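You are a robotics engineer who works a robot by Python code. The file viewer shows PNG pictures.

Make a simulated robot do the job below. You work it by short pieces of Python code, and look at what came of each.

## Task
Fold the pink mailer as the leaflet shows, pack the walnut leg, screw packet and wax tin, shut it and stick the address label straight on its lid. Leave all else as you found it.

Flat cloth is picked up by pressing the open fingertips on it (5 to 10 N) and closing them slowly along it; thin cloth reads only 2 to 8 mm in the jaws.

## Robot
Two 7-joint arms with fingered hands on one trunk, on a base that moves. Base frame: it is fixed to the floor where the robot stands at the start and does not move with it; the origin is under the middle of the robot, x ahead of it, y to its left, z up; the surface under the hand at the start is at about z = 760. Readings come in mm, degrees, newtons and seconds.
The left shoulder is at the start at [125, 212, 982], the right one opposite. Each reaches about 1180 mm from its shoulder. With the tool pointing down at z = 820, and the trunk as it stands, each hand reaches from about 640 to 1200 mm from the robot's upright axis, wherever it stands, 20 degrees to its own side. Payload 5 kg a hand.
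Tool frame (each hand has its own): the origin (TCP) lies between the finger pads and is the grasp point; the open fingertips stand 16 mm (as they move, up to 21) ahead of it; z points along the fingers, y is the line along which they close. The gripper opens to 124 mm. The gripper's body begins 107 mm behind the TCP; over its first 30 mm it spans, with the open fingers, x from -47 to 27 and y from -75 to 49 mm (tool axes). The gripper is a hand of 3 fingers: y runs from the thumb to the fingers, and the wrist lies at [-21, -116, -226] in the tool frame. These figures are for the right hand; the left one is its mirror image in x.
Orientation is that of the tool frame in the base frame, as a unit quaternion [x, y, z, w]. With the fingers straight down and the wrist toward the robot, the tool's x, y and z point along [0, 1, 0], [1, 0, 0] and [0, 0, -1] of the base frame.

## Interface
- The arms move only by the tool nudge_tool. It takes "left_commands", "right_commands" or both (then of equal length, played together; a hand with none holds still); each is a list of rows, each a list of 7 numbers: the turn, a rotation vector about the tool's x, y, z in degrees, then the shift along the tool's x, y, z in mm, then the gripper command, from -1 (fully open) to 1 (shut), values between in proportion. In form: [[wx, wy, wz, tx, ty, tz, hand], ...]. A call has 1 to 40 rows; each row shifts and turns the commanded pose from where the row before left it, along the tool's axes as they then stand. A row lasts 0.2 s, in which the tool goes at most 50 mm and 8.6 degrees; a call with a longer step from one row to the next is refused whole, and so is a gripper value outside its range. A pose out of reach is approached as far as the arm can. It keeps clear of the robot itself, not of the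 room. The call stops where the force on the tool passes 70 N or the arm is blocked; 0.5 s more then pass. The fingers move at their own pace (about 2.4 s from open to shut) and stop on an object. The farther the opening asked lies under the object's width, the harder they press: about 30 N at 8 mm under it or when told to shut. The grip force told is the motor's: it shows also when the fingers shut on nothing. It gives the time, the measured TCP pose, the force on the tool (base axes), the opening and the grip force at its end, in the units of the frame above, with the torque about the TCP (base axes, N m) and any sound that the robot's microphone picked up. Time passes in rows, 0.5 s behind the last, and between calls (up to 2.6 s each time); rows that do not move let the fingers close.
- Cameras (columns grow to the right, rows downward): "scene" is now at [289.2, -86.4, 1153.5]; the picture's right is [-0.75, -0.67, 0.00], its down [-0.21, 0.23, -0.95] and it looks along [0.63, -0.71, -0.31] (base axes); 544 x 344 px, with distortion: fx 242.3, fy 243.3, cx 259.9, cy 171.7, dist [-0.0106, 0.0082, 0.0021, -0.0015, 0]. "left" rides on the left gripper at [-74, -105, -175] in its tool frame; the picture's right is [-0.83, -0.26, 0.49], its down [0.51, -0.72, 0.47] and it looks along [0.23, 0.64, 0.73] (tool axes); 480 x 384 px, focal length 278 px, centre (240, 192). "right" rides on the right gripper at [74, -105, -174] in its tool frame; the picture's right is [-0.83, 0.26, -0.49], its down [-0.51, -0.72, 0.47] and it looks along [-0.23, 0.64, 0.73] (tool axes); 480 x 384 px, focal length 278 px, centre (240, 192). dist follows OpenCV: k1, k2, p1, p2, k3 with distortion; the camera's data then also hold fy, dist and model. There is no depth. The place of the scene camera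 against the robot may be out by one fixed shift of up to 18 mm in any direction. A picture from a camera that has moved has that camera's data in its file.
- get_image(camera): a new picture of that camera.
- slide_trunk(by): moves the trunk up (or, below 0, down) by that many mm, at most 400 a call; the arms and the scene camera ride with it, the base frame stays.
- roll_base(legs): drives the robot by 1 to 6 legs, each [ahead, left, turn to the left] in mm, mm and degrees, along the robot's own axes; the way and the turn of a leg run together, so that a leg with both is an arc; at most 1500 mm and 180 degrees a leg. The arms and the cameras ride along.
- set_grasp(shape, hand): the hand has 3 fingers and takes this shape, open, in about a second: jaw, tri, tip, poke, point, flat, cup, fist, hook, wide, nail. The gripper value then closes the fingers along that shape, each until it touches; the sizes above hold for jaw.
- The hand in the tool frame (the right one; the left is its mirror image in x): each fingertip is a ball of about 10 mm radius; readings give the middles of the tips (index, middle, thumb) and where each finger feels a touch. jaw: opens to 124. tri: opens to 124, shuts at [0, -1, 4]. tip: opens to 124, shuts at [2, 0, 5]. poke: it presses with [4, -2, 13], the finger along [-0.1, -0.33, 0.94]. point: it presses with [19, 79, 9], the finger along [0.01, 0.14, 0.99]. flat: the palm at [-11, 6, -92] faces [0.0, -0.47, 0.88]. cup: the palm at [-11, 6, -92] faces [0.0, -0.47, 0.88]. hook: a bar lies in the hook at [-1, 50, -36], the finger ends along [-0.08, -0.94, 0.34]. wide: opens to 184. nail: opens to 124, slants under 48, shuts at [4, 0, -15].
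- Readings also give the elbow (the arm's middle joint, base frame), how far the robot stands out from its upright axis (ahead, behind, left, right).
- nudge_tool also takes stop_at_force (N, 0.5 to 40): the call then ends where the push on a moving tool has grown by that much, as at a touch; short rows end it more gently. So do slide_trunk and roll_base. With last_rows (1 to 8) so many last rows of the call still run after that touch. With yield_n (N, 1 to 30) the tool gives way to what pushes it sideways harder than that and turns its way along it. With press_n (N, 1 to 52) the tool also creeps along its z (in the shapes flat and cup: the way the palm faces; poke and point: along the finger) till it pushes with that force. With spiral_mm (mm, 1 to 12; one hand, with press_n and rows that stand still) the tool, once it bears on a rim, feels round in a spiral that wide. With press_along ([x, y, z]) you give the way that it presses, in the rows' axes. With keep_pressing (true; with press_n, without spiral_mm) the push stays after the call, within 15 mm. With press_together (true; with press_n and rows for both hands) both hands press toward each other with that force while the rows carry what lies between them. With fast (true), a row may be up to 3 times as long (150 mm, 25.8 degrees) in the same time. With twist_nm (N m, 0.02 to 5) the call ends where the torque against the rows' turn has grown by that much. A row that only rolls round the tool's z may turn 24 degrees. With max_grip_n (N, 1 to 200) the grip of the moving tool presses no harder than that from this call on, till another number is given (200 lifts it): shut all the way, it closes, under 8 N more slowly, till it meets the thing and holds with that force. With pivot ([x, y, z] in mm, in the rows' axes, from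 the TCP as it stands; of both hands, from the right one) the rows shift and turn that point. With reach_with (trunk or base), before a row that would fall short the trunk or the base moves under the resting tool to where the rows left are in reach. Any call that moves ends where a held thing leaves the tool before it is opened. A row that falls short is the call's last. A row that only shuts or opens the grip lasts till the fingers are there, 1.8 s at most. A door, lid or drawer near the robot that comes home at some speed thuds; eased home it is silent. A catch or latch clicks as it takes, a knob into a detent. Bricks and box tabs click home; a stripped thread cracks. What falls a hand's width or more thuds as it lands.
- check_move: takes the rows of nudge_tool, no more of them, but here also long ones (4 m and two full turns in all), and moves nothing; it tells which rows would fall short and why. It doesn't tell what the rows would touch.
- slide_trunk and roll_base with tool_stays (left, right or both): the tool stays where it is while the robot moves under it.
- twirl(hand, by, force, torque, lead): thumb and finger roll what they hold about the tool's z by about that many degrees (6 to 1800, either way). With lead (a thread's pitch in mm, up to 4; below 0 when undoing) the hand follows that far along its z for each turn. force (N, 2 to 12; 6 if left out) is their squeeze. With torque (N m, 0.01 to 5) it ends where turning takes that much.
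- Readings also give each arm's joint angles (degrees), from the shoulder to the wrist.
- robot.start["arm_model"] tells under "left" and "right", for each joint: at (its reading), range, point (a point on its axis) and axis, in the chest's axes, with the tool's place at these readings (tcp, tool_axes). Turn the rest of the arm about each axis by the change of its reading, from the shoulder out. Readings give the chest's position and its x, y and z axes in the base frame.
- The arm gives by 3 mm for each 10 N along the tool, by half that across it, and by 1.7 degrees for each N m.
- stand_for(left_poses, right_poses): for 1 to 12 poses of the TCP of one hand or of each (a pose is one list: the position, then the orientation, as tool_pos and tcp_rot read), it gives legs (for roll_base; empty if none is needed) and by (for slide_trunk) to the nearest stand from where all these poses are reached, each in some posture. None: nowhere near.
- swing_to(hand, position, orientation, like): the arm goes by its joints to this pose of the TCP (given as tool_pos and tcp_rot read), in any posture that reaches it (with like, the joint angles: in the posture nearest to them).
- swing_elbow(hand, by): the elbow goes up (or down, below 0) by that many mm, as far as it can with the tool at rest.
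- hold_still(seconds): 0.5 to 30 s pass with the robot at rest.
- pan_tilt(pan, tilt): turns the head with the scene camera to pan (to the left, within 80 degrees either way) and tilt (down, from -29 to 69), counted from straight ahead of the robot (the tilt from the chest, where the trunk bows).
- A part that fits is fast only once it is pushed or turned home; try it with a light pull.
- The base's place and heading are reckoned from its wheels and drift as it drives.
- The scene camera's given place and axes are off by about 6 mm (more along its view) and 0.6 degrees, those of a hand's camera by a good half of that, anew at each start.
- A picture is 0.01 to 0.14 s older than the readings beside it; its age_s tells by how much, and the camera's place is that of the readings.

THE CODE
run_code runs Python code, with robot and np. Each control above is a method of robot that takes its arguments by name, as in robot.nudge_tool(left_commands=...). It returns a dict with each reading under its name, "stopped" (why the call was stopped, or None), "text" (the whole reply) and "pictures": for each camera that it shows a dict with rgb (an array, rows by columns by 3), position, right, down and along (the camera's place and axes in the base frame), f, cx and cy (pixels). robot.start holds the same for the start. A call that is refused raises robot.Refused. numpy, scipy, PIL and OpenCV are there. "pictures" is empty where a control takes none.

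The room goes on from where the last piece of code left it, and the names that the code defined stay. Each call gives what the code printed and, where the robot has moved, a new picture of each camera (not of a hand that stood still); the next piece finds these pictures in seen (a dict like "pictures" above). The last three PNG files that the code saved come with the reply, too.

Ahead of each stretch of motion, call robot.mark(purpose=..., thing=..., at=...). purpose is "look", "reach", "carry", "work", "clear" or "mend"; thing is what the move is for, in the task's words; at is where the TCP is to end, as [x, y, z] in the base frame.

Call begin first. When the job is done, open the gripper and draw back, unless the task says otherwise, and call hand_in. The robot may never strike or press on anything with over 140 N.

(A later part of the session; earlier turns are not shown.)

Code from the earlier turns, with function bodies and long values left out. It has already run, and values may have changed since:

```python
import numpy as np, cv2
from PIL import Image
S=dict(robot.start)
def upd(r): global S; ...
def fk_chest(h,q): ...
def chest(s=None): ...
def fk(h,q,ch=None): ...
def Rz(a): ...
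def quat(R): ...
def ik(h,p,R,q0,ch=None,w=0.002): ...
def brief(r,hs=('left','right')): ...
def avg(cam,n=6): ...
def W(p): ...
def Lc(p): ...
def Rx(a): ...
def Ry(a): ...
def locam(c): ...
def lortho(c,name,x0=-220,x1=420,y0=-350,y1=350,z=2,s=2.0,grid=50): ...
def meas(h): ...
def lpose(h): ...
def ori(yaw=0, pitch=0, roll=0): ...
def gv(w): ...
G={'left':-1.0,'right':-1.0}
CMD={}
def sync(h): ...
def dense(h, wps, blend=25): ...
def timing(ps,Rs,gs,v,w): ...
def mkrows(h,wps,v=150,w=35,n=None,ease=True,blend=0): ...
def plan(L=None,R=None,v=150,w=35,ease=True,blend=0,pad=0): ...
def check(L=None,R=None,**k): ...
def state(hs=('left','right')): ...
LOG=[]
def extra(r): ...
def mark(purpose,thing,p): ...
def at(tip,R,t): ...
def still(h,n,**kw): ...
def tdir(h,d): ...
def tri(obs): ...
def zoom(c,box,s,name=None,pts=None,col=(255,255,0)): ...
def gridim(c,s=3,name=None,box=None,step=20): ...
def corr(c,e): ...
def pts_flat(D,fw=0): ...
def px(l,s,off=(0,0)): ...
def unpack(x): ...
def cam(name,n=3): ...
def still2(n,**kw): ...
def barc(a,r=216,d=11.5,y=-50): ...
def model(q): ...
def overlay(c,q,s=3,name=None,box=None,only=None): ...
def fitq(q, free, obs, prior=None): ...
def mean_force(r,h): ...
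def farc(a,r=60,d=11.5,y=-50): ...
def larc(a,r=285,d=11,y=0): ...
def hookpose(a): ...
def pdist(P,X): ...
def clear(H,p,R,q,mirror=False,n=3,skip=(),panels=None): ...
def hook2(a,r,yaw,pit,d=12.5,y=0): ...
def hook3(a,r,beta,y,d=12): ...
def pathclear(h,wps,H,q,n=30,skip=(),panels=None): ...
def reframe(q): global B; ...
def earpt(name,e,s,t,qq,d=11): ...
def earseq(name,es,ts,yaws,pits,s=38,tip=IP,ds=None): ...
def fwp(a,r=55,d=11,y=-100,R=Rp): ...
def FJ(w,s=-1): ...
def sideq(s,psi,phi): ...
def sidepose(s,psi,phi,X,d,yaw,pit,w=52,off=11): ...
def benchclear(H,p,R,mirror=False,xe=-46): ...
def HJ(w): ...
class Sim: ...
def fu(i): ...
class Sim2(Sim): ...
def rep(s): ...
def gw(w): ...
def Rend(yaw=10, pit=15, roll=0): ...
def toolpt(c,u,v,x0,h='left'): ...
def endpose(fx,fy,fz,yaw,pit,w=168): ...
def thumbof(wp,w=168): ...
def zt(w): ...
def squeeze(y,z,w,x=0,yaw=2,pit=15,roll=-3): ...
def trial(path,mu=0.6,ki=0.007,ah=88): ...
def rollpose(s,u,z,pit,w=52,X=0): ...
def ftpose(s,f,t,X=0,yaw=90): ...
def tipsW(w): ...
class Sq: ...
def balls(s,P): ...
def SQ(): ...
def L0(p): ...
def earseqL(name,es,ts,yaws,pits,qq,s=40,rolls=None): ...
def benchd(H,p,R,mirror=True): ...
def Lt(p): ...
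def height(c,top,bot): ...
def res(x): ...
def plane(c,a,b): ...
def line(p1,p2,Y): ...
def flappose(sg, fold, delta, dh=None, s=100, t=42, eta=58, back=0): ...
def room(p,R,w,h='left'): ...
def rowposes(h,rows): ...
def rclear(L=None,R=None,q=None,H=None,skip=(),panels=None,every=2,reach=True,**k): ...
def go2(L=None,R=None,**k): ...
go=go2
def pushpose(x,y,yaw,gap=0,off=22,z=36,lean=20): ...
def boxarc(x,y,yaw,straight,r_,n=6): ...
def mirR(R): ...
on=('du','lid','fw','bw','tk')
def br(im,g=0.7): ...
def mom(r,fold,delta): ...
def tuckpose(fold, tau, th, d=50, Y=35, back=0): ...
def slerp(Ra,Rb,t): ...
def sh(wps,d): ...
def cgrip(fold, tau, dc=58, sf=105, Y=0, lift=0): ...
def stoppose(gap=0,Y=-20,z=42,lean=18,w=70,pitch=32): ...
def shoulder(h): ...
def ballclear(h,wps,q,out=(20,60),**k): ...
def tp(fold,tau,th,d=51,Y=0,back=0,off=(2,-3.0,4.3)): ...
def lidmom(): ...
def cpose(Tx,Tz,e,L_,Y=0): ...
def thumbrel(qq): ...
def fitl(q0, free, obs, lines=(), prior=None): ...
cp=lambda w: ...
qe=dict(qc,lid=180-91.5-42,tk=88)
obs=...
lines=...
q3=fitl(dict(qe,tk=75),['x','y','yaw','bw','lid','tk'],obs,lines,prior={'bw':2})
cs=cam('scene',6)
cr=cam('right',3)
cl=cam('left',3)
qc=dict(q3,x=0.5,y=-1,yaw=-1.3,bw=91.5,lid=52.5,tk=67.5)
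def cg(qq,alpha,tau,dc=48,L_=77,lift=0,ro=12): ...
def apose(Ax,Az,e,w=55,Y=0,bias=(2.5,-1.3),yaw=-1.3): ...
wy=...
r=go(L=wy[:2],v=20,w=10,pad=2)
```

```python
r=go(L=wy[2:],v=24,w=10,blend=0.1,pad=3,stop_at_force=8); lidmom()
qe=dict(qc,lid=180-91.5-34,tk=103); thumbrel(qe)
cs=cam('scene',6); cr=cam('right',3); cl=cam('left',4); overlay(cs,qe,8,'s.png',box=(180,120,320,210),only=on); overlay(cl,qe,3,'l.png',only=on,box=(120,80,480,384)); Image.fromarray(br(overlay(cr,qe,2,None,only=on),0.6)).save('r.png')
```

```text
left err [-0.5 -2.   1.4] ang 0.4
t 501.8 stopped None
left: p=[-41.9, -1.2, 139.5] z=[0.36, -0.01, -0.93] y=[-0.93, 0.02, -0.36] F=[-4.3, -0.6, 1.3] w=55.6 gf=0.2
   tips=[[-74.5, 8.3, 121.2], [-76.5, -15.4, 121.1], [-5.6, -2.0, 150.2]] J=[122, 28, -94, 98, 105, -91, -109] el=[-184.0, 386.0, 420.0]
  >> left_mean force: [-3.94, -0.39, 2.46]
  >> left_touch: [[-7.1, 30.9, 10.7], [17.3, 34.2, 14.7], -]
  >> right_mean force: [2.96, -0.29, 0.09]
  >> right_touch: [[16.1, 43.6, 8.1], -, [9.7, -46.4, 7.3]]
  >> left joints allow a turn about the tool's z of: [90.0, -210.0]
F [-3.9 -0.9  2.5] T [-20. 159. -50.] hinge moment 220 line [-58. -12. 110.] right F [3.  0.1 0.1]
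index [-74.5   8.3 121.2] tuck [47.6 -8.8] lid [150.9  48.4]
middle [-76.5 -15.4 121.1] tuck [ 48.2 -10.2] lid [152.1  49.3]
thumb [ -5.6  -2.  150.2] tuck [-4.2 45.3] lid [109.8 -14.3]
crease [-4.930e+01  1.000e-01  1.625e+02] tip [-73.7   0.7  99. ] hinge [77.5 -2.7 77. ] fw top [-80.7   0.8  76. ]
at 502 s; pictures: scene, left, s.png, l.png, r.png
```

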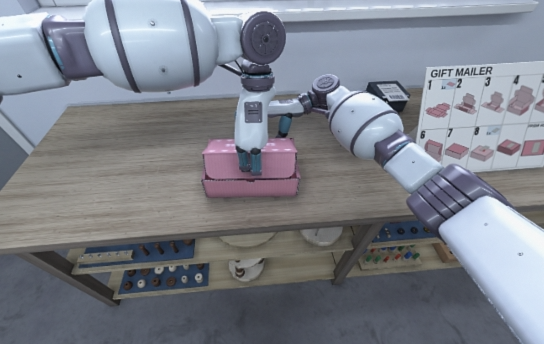

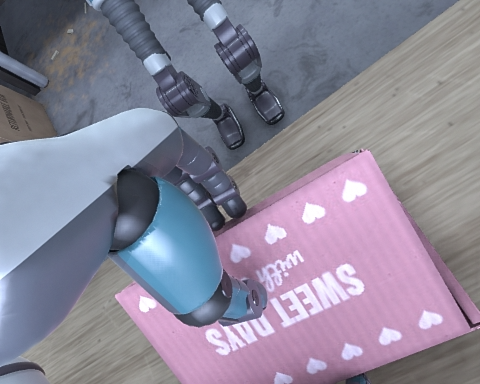

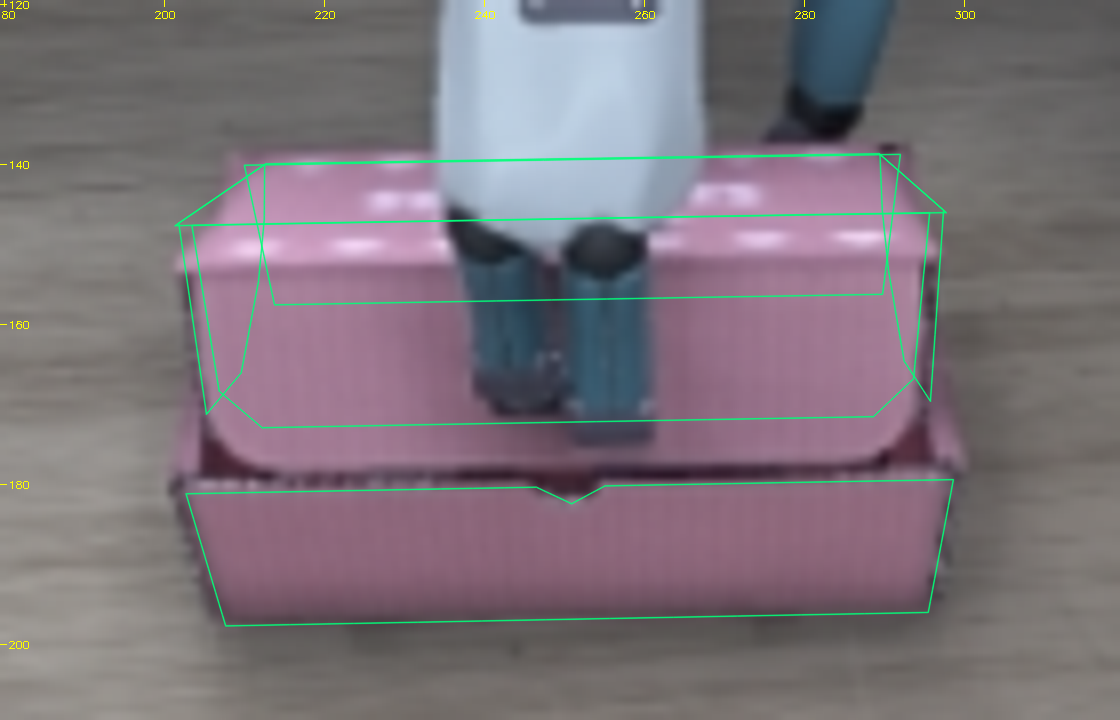

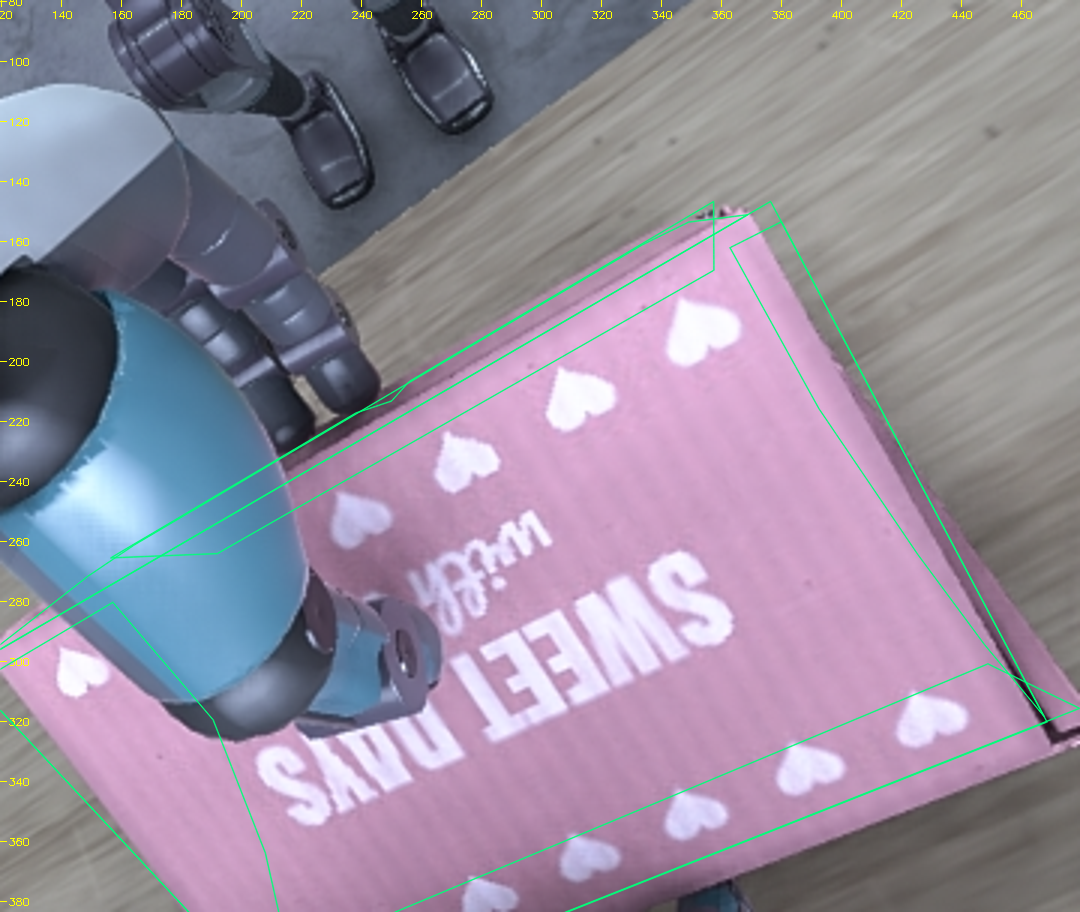

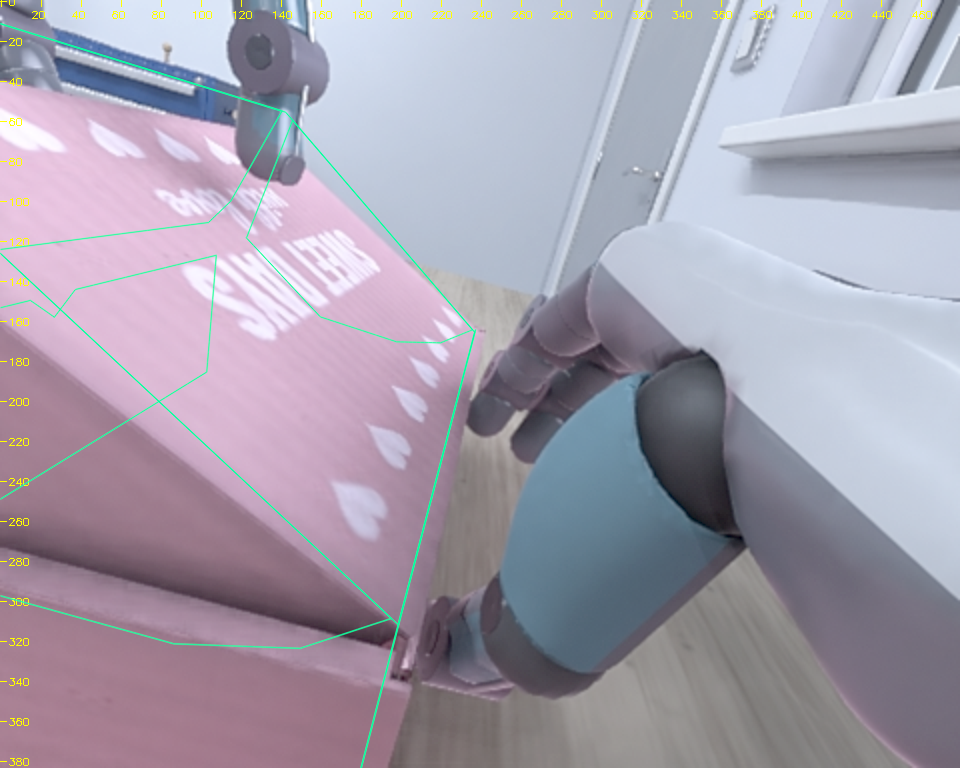

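```python
cl=cam('left',8); cs=cam('scene',10)
Image.fromarray(br(gridim(cl,8,None,(230,130,385,235),step=10),0.8)).save('l.png')
Image.fromarray(br(gridim(cs,11,None,(195,135,305,200),step=10),0.8)).save('s.png')
obs=[(cs,{('lid',2):(202,152.5),('lid',3):(297,150.7),('fw',6):(299,178.3),('fw',2):(202,180)}),(cr,{('lid',0):(203,316),('lid',1):(239,164)}),(cl,{('lid',2):(369,152),('lid',1):(469,325)})]
lines=[(cs,('tk',3,4),[(215,178.3),(285,176.8)]),(cl,('lid',2,3),[(250,216),(350,158)]),(cr,('lid',2,3),[(10,44),(100,57)]),(cr,('lid',1,2),[(180,103),(210,133)])]
q3=fitl(dict(qe,lid=59,tk=100),['x','y','yaw','bw','lid','tk'],obs,lines,prior={'bw':2}); thumbrel(q3)
```

```text
res [ 0.4  0.2  0.9  0.6 -0.1  0.4  1.3  0.2  0.  -0.  -0.   2.5  0.2 -3.8
  0.1 -0.2  0.2 -0.2  1.1  1.2 -3.   2.1  4.5  3.9]
{'x': 3.4, 'y': -2.3, 'yaw': -1.5, 'bw': 91.7, 'lid': 59.7, 'tk': 94.6}
index [-74.5   8.3 121.2] tuck [34.8 -7. ] lid [157.1  35.3]
middle [-76.5 -15.4 121.1] tuck [35.5 -8.2] lid [158.3  36. ]
thumb [ -5.6  -2.  150.2] tuck [-19.8  44.4] lid [110.3 -23.3]
crease [-54.2  -0.8 150.2] tip [-81.8  -0.1  88.1] hinge [80.1 -4.3 77. ] fw top [-77.8  -0.2  76. ]
at 502 s; pictures: l.png, s.png
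```

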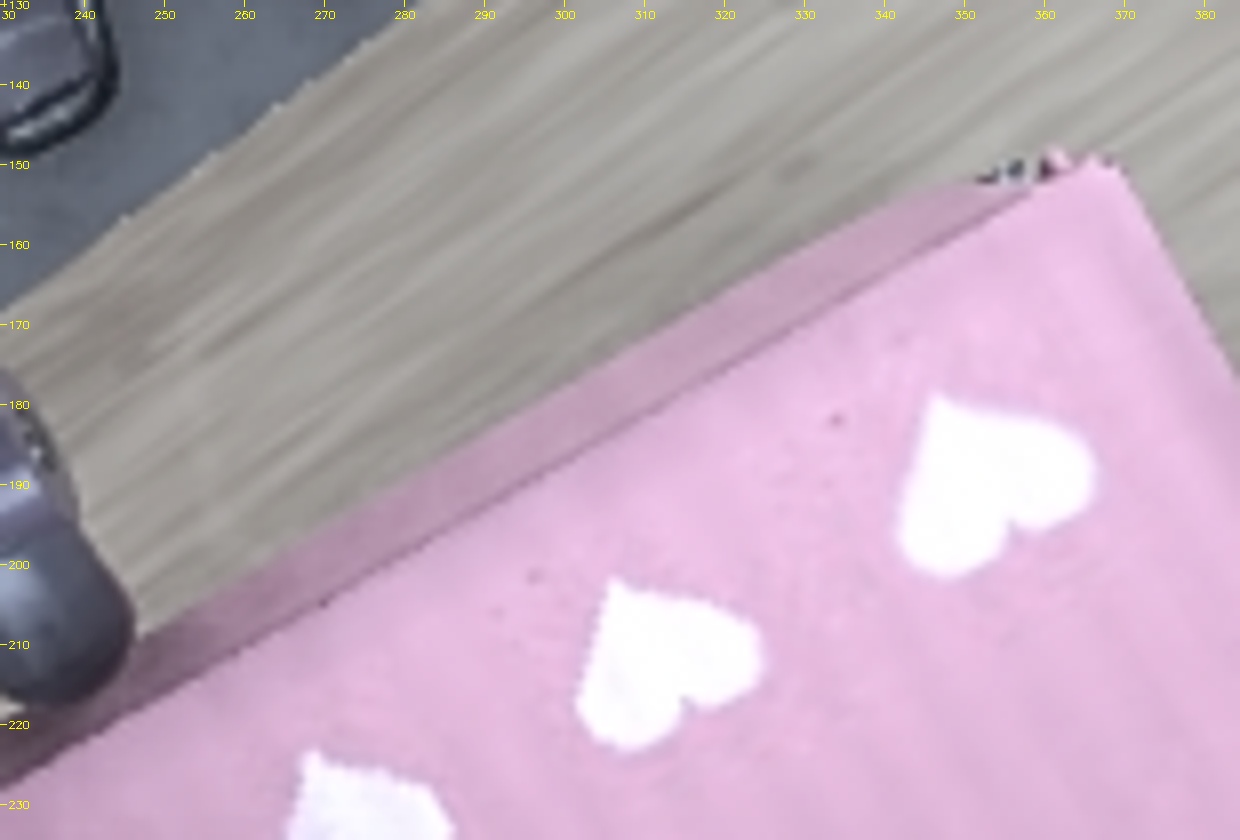

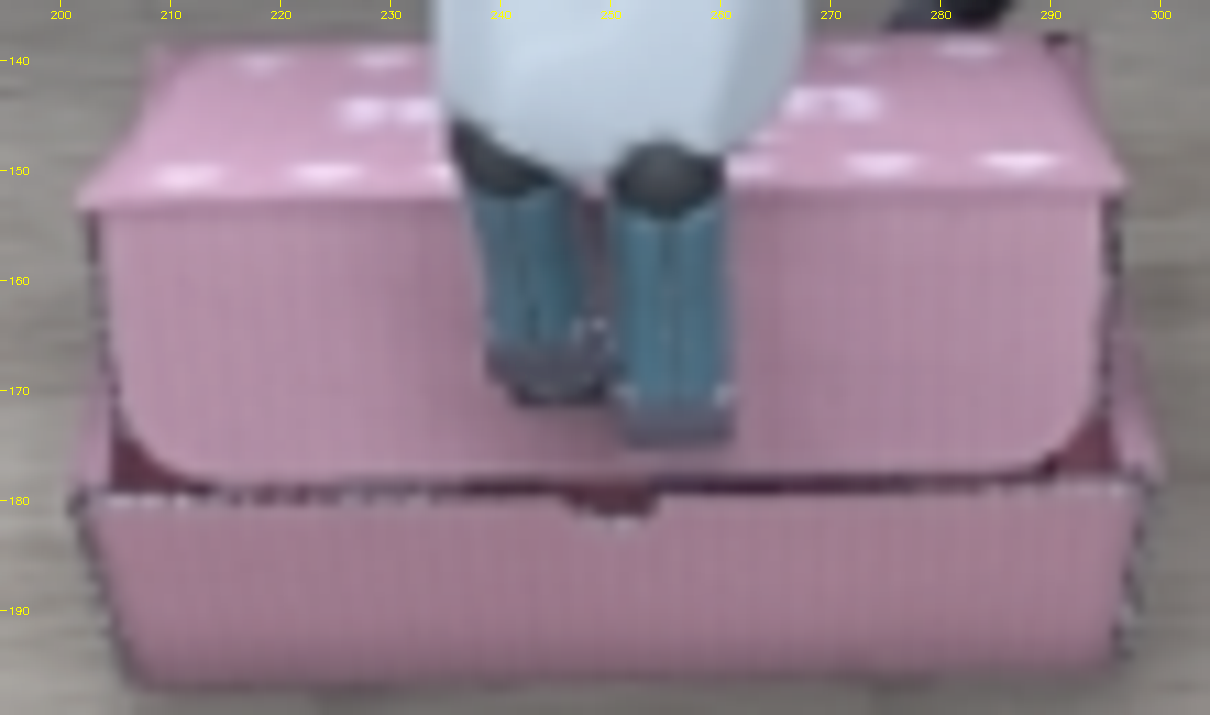

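```python
yaw_=-1.3
w1=apose(-72.5,123.5,20,bias=(2.5,-0.5)); w2=apose(-70,124,17,bias=(2.5,-0.5))
print(Lc(CMD['left'][0]),w1[0],w2[0])
r=go(L=[w1,w2],v=8,w=5,pad=3,stop_at_force=5); lidmom()
cl=cam('left',8); cs=cam('scene',10); cr=cam('right',3)
Image.fromarray(br(gridim(cl,7,None,(220,120,395,245),step=10),0.8)).save('l.png')
Image.fromarray(br(gridim(cs,11,None,(195,135,305,200),step=10),0.8)).save('s.png')
```

```text
[-41.46208232   0.7373618  138.09110531] [-35.93112628   0.7277702  140.69522855] [-32.55184933   0.70781661 139.39164856]
left err [-0.3 -1.   0.2] ang 0.3
t 504.1 stopped None
left: p=[-32.9, -0.3, 139.6] z=[0.29, -0.01, -0.96] y=[-0.96, 0.02, -0.29] F=[-5.7, 0.1, 2.5] w=55.6 gf=0.1
   tips=[[-66.8, 9.4, 124.4], [-68.0, -14.5, 124.7], [4.2, -1.2, 147.6]] J=[121, 27, -94, 94, 108, -94, -113] el=[-179.0, 374.0, 417.0]
  >> left_mean force: [-5.12, 0.73, 2.26]
  >> left_touch: [[-8.8, 29.9, 9.6], [15.3, 30.1, 9.5], -]
  >> right_mean force: [4.18, -0.46, 0.01]
  >> right_touch: [[15.8, 44.8, 9.5], -, [8.5, -45.4, 7.1]]
  >> left joints allow a turn about the tool's z of: [80.0, -210.0]
F [-5.2  0.1  2.3] T [-20. 159. -70.] hinge moment 92 line [-44. -13. 114.] right F [4.2 0.1 0. ]
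at 504 s; pictures: scene, left, l.png, s.png
```

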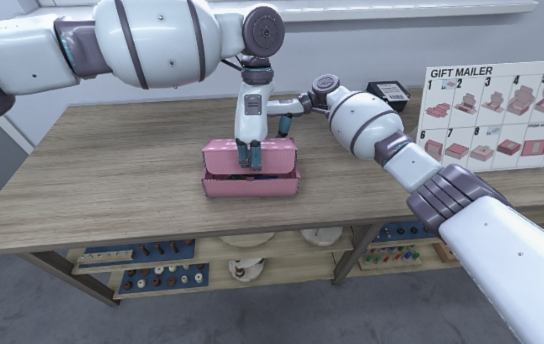

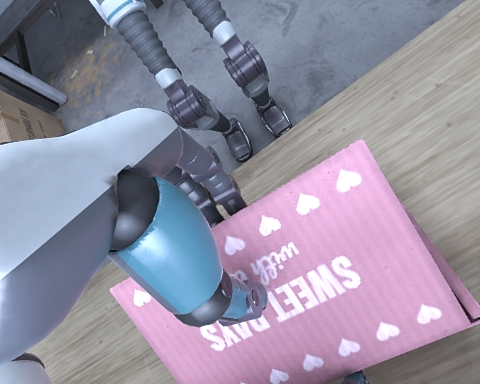

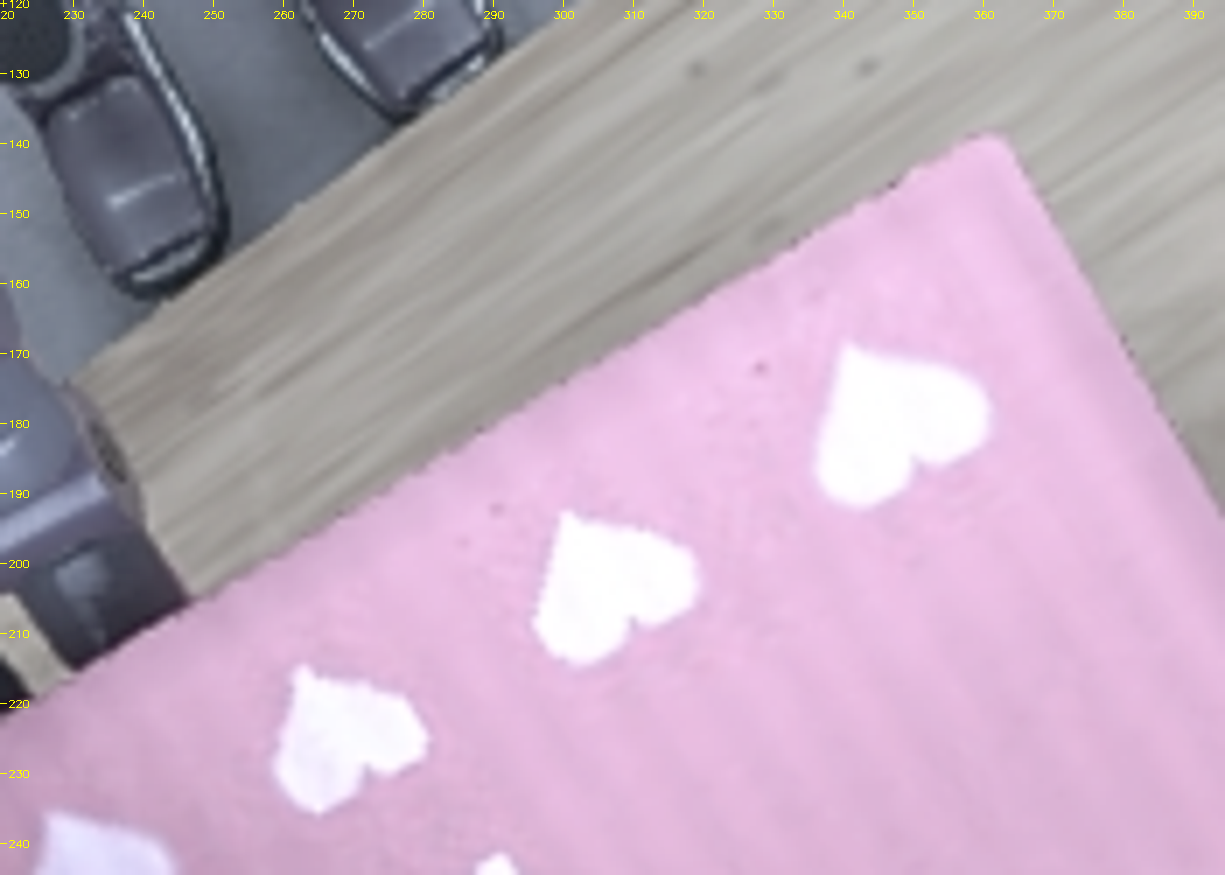

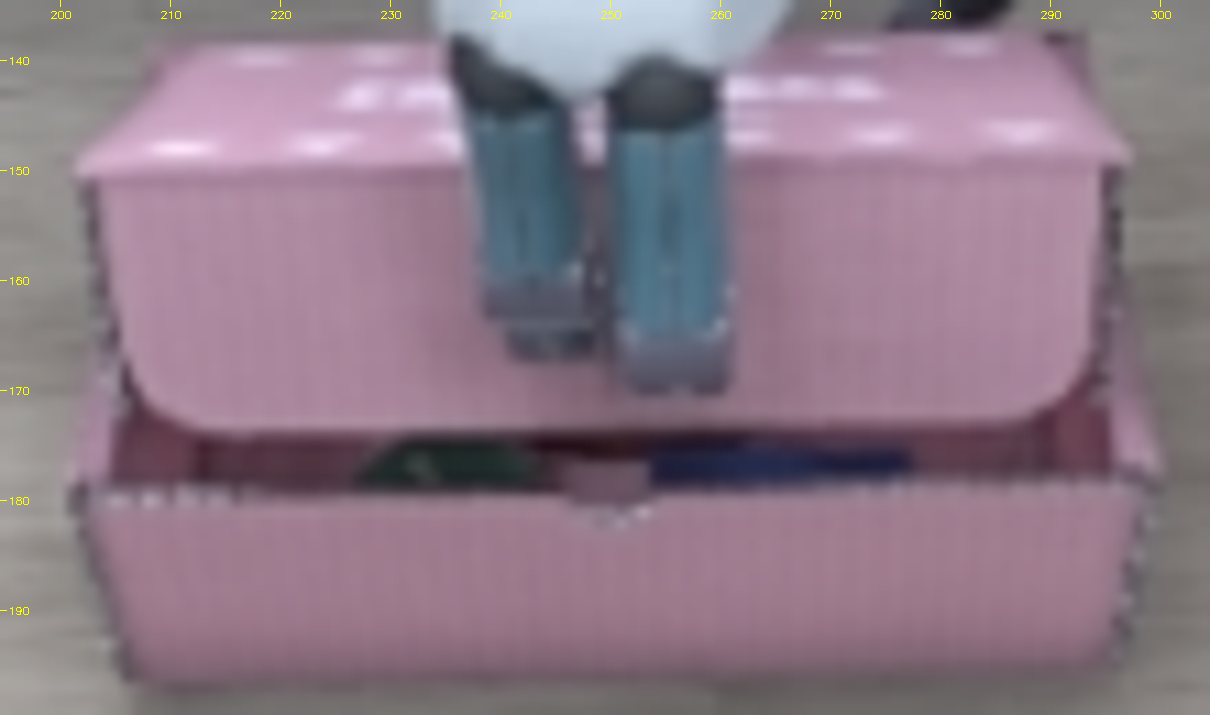

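```python
HG=np.array([80.0,77.5])
def TA(alpha,s,rA=None,L_=75.5,e=None,n=13):
    a=np.radians(alpha); Tt=HG+s*np.array([-np.cos(a),np.sin(a)])+n*np.array([np.sin(a),np.cos(a)])
    if e is None:
        es=np.arange(-10,70,0.05); A=Tt-L_*np.c_[np.cos(np.radians(es)),np.sin(np.radians(es))]
        i=np.argmin(abs(np.linalg.norm(A-HG,axis=1)-rA)); e=es[i]
    A=Tt-L_*np.array([np.cos(np.radians(e)),np.sin(np.radians(e))]); print(alpha,'T',Tt.round(1),'A',A.round(1),'e %.1f'%e)
    return A[0],A[1],e
p_,R_=lpose('left'); A0=np.mean([p_+R_@np.array(t) for t in S['left_fingertips'][:2]],0)[[0,2]]; T0=(p_+R_@np.array(S['left_fingertips'][2]))[[0,2]]
print(A0,T0,np.linalg.norm(A0-HG),np.linalg.norm(A0-T0))
bz=(-0.5,-0.3)
wy=[apose(*TA(30,100,155.5),bias=bz),apose(*TA(25,100.5,156.5),bias=bz),apose(*TA(19,101,157.5),bias=bz)]
print([w[0].round(1) for w in wy],Lc(CMD['left'][0]))
```

```text
[-67.42141425 124.54579535] [  4.17545174 147.60672191] 154.74618004862344 75.21913023080603
30 T [-1.000e-01  1.388e+02] A [-71.3 113.6] e 19.5
25 T [ -5.6 131.8] A [-74.7 101.3] e 23.8
19 T [-11.3 122.7] A [-77.3  86. ] e 29.1
[array([-37.6,   0.7, 130.7]), array([-42.3,   0.8, 120.9]), array([-46.9,   0.8, 108.5])] [-32.55184933   0.70781661 139.39164856]
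at 504 s; pictures: none, as the robot has not moved
```

```python
wy[-1]=apose(*TA(20.5,101,157.5),bias=bz)
mark('work','lid',wy[-1][0])
r=go(L=wy,v=22,w=9,blend=0.1,pad=3,stop_at_force=9); lidmom()
cl=cam('left',4); cs=cam('scene',8); cr=cam('right',3)
Image.fromarray(br(gridim(cl,3,None,(120,80,480,384)),0.8)).save('l.png')
Image.fromarray(br(gridim(cs,11,None,(195,135,305,200),step=10),0.8)).save('s.png'); Image.fromarray(br(gridim(cr,2),0.7)).save('r.png')
```

```text
20.5 T [-10.1 125. ] A [-77.   90.1] e 27.6
left err [ 1.3 -0.6  0.9] ang 0.5
t 506.9 stopped None
left: p=[-44.7, 0.1, 112.7] z=[0.46, -0.01, -0.89] y=[-0.89, 0.02, -0.46] F=[-2.5, 0.2, 4.8] w=56.2 gf=0.2
   tips=[[-75.9, 8.8, 91.3], [-77.0, -14.4, 90.7], [-7.6, -0.5, 127.0]] J=[121, 29, -96, 103, 98, -86, -106] el=[-188.0, 396.0, 414.0]
  >> left_mean force: [-2.05, -0.24, 3.04]
  >> left_touch: [[-8.0, 30.1, 9.6], [15.8, 33.0, 12.1], [0.4, -31.5, 10.2]]
  >> right_mean force: [3.4, -0.85, -0.32]
  >> right_touch: [[14.7, 44.8, 8.1], -, [7.0, -46.0, 6.3]]
  >> left joints allow a turn about the tool's z of: [130.0, -270.0]
F [-2.  -0.5  3. ] T [-12.  19. -80.] hinge moment 329 line [-46. -15. 109.] right F [ 3.5 -0.4 -0.3]
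at 507 s; pictures: scene, left, l.png, s.png, r.png
```

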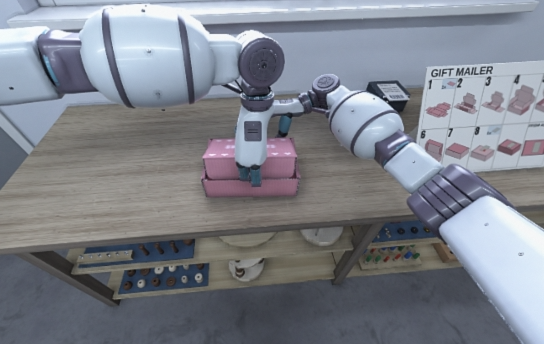

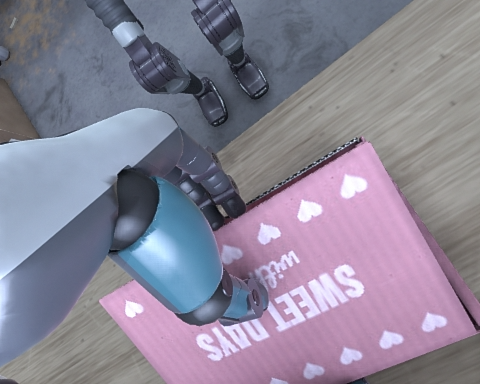

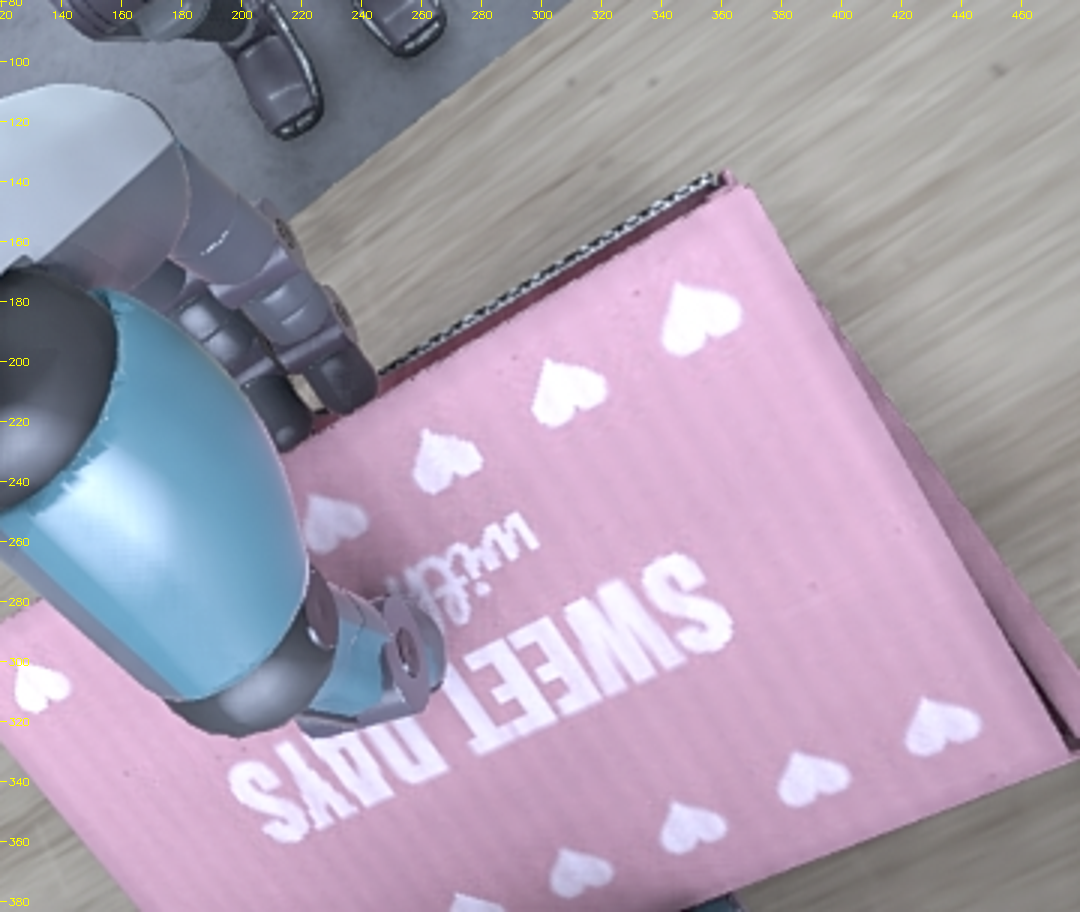

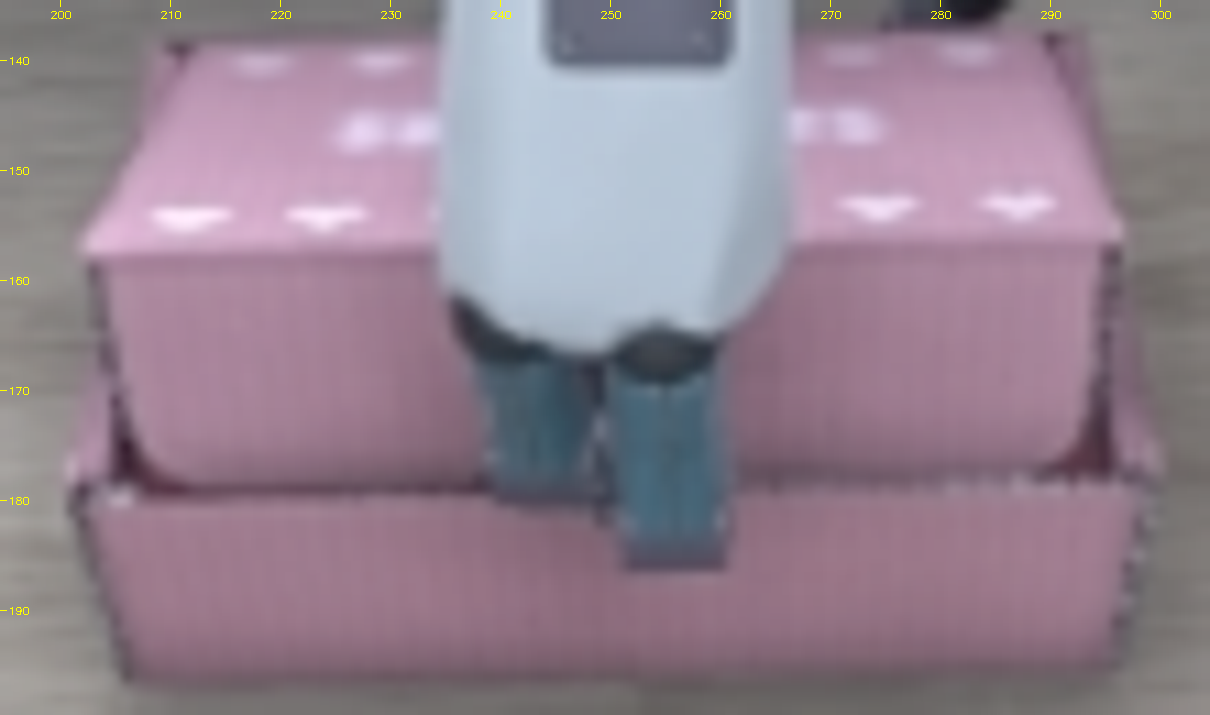

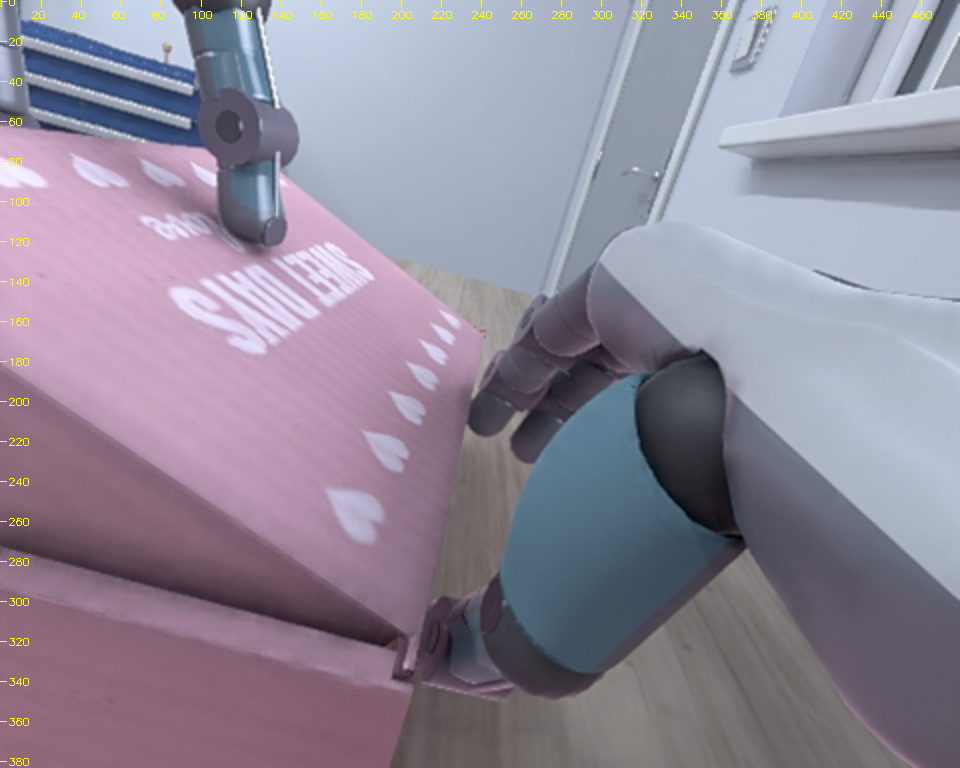

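```python
bz=(-0.8,-0.8)
wy=[apose(-77.3,90.5,20,bias=bz),apose(-82,90.5,15,bias=bz),apose(-97,88,12.5,bias=bz),apose(-106,78,12,bias=bz)]
mark('work','lid',wy[-1][0])
r=go(L=wy,v=22,w=9,blend=0.1,pad=3,stop_at_force=12); lidmom(); print([l for l in r['text'].split('\n') if 'sound' in l or 'click' in l])
cl=cam('left',4); cs=cam('scene',8); cr=cam('right',3)
Image.fromarray(br(gridim(cl,2),0.8)).save('l.png')
Image.fromarray(br(gridim(cs,11,None,(195,135,305,200),step=10),0.8)).save('s.png'); Image.fromarray(br(gridim(cr,2),0.7)).save('r.png')
```

```text
left err [ 0.6 -0.6  1.2] ang 0.5
t 510.9 stopped None
left: p=[-70.0, 0.1, 91.2] z=[0.21, -0.01, -0.98] y=[-0.98, 0.02, -0.21] F=[0.9, 0.5, 2.7] w=53.7 gf=0.0
   tips=[[-105.9, 8.7, 79.1], [-105.5, -14.7, 78.5], [-33.1, -0.0, 95.2]] J=[117, 27, -95, 96, 109, -92, -111] el=[-180.0, 380.0, 389.0]
  >> left_mean force: [1.38, -0.19, 3.34]
  >> left_touch: [-, -, [-5.2, -42.1, 15.6]]
  >> right_mean force: [0.23, -0.25, 0.22]
  >> left joints allow a turn about the tool's z of: [80.0, -210.0]
F [ 1.4 -0.   3.3] T [  -7. -182.   10.] hinge moment 342 line [-24.  -3.  72.] right F [ 0.3 -0.2  0.2]
[]
at 511 s; pictures: scene, left, l.png, s.png, r.png
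```

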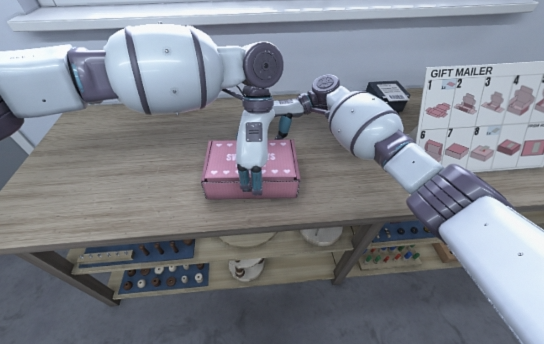

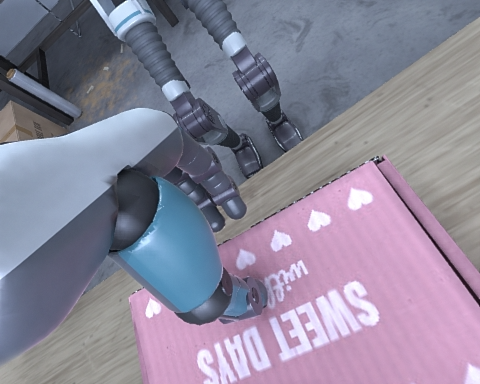

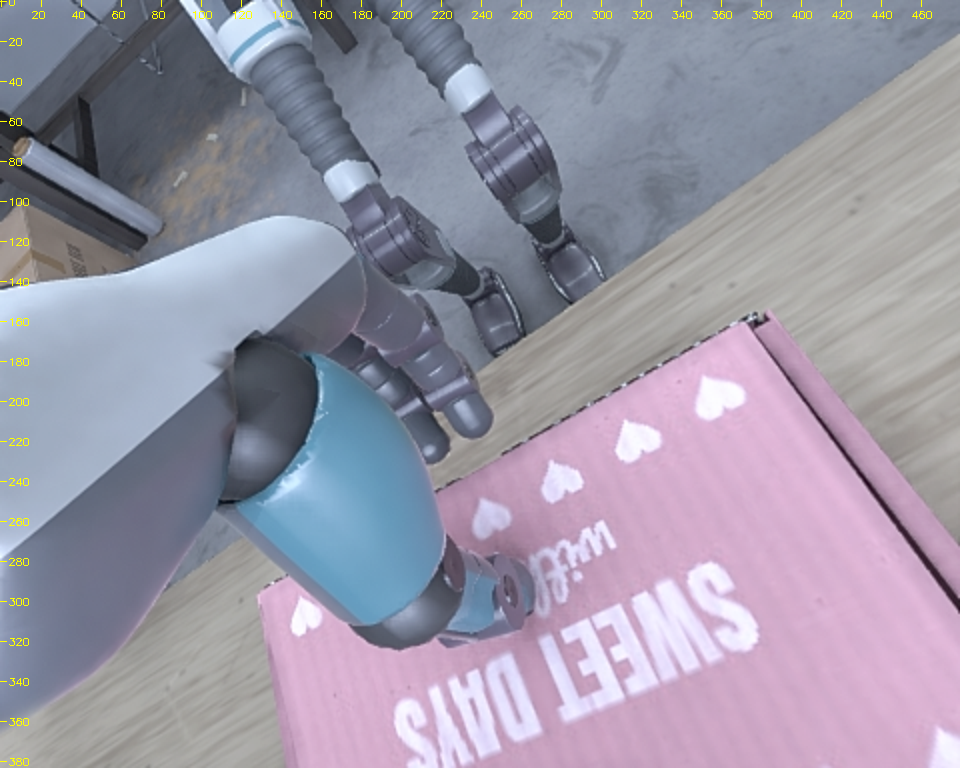

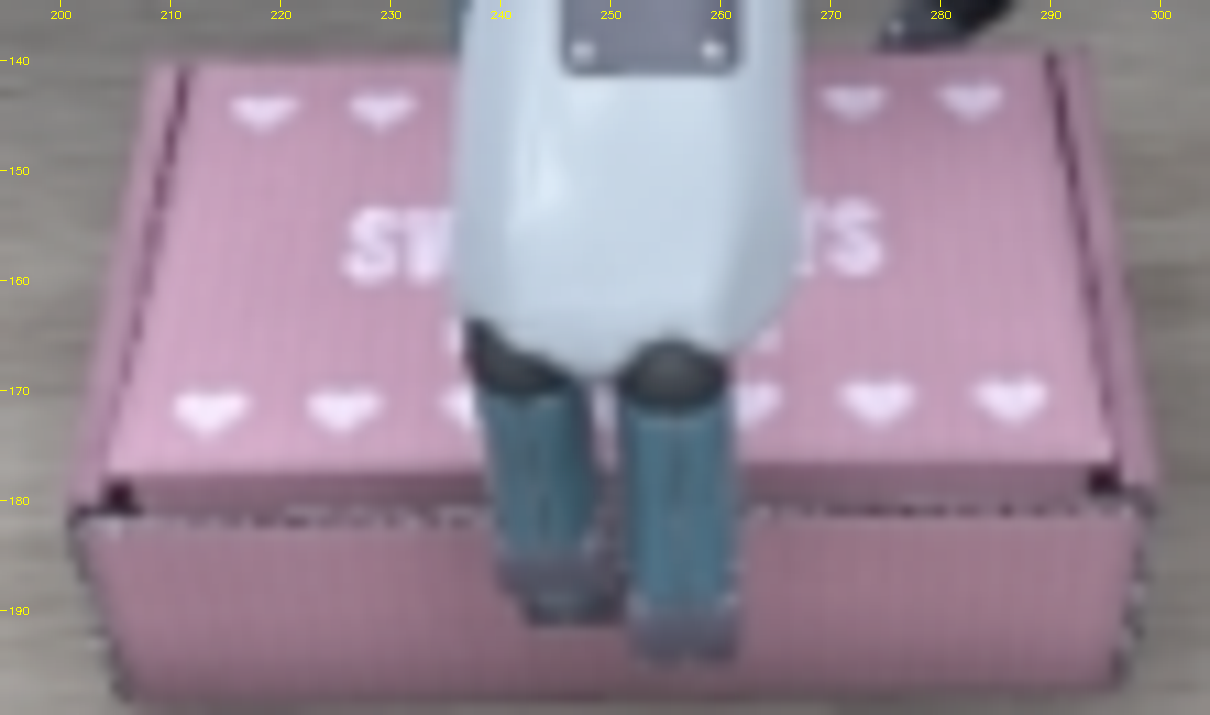

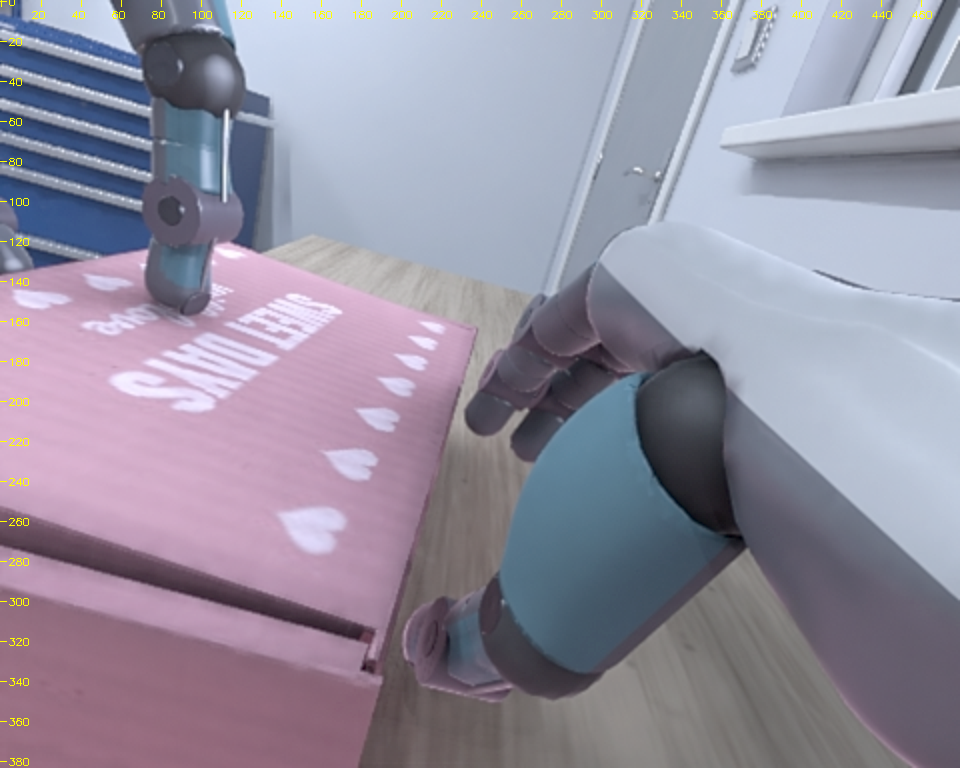

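```python
p0=Lc(CMD['left'][0])
mark('work','lid',p0+[0,0,-12])
r=go(L=[(p0+[0.5,0,-13],None,None)],v=8,pad=3,stop_at_force=9); lidmom()
cl=cam('left',4); cs=cam('scene',8); cr=cam('right',3)
Image.fromarray(br(gridim(cl,2),0.8)).save('l.png')
Image.fromarray(br(gridim(cs,11,None,(195,135,305,200),step=10),0.8)).save('s.png'); Image.fromarray(br(gridim(cr,2),0.7)).save('r.png')
```

```text
left err [ 0.6 -1.   4.5] ang 0.3
t 513.4 stopped stopped in row 10 (left hand): the force on the tool changed by as much as was asked; the commanded pose now lies on the row's line, as far along as the tool got
left: p=[-69.5, -0.3, 81.5] z=[0.21, -0.01, -0.98] y=[-0.98, 0.02, -0.21] F=[0.2, 1.0, 1.9] w=54.4 gf=0.1
   tips=[[-105.4, 8.3, 69.5], [-105.0, -15.1, 69.0], [-29.5, -1.4, 85.5]] J=[117, 27, -96, 96, 109, -91, -112] el=[-184.0, 378.0, 385.0]
  >> left_touch: [-, -, [-4.2, -45.0, 17.2]]
  >> left joints allow a turn about the tool's z of: [80.0, -210.0]
  >> stopped in row 10 (left hand): the force on the tool changed by as much as was asked; the commanded pose now lies on the row's line, as far along as the tool got
F [ 1.4 -0.   3.3] T [ -1. -71.  20.] hinge moment 438 line [-51.  -3.  74.] right F [ 0.3 -0.2  0.2]
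at 513 s; pictures: scene, left, l.png, s.png, r.png
```

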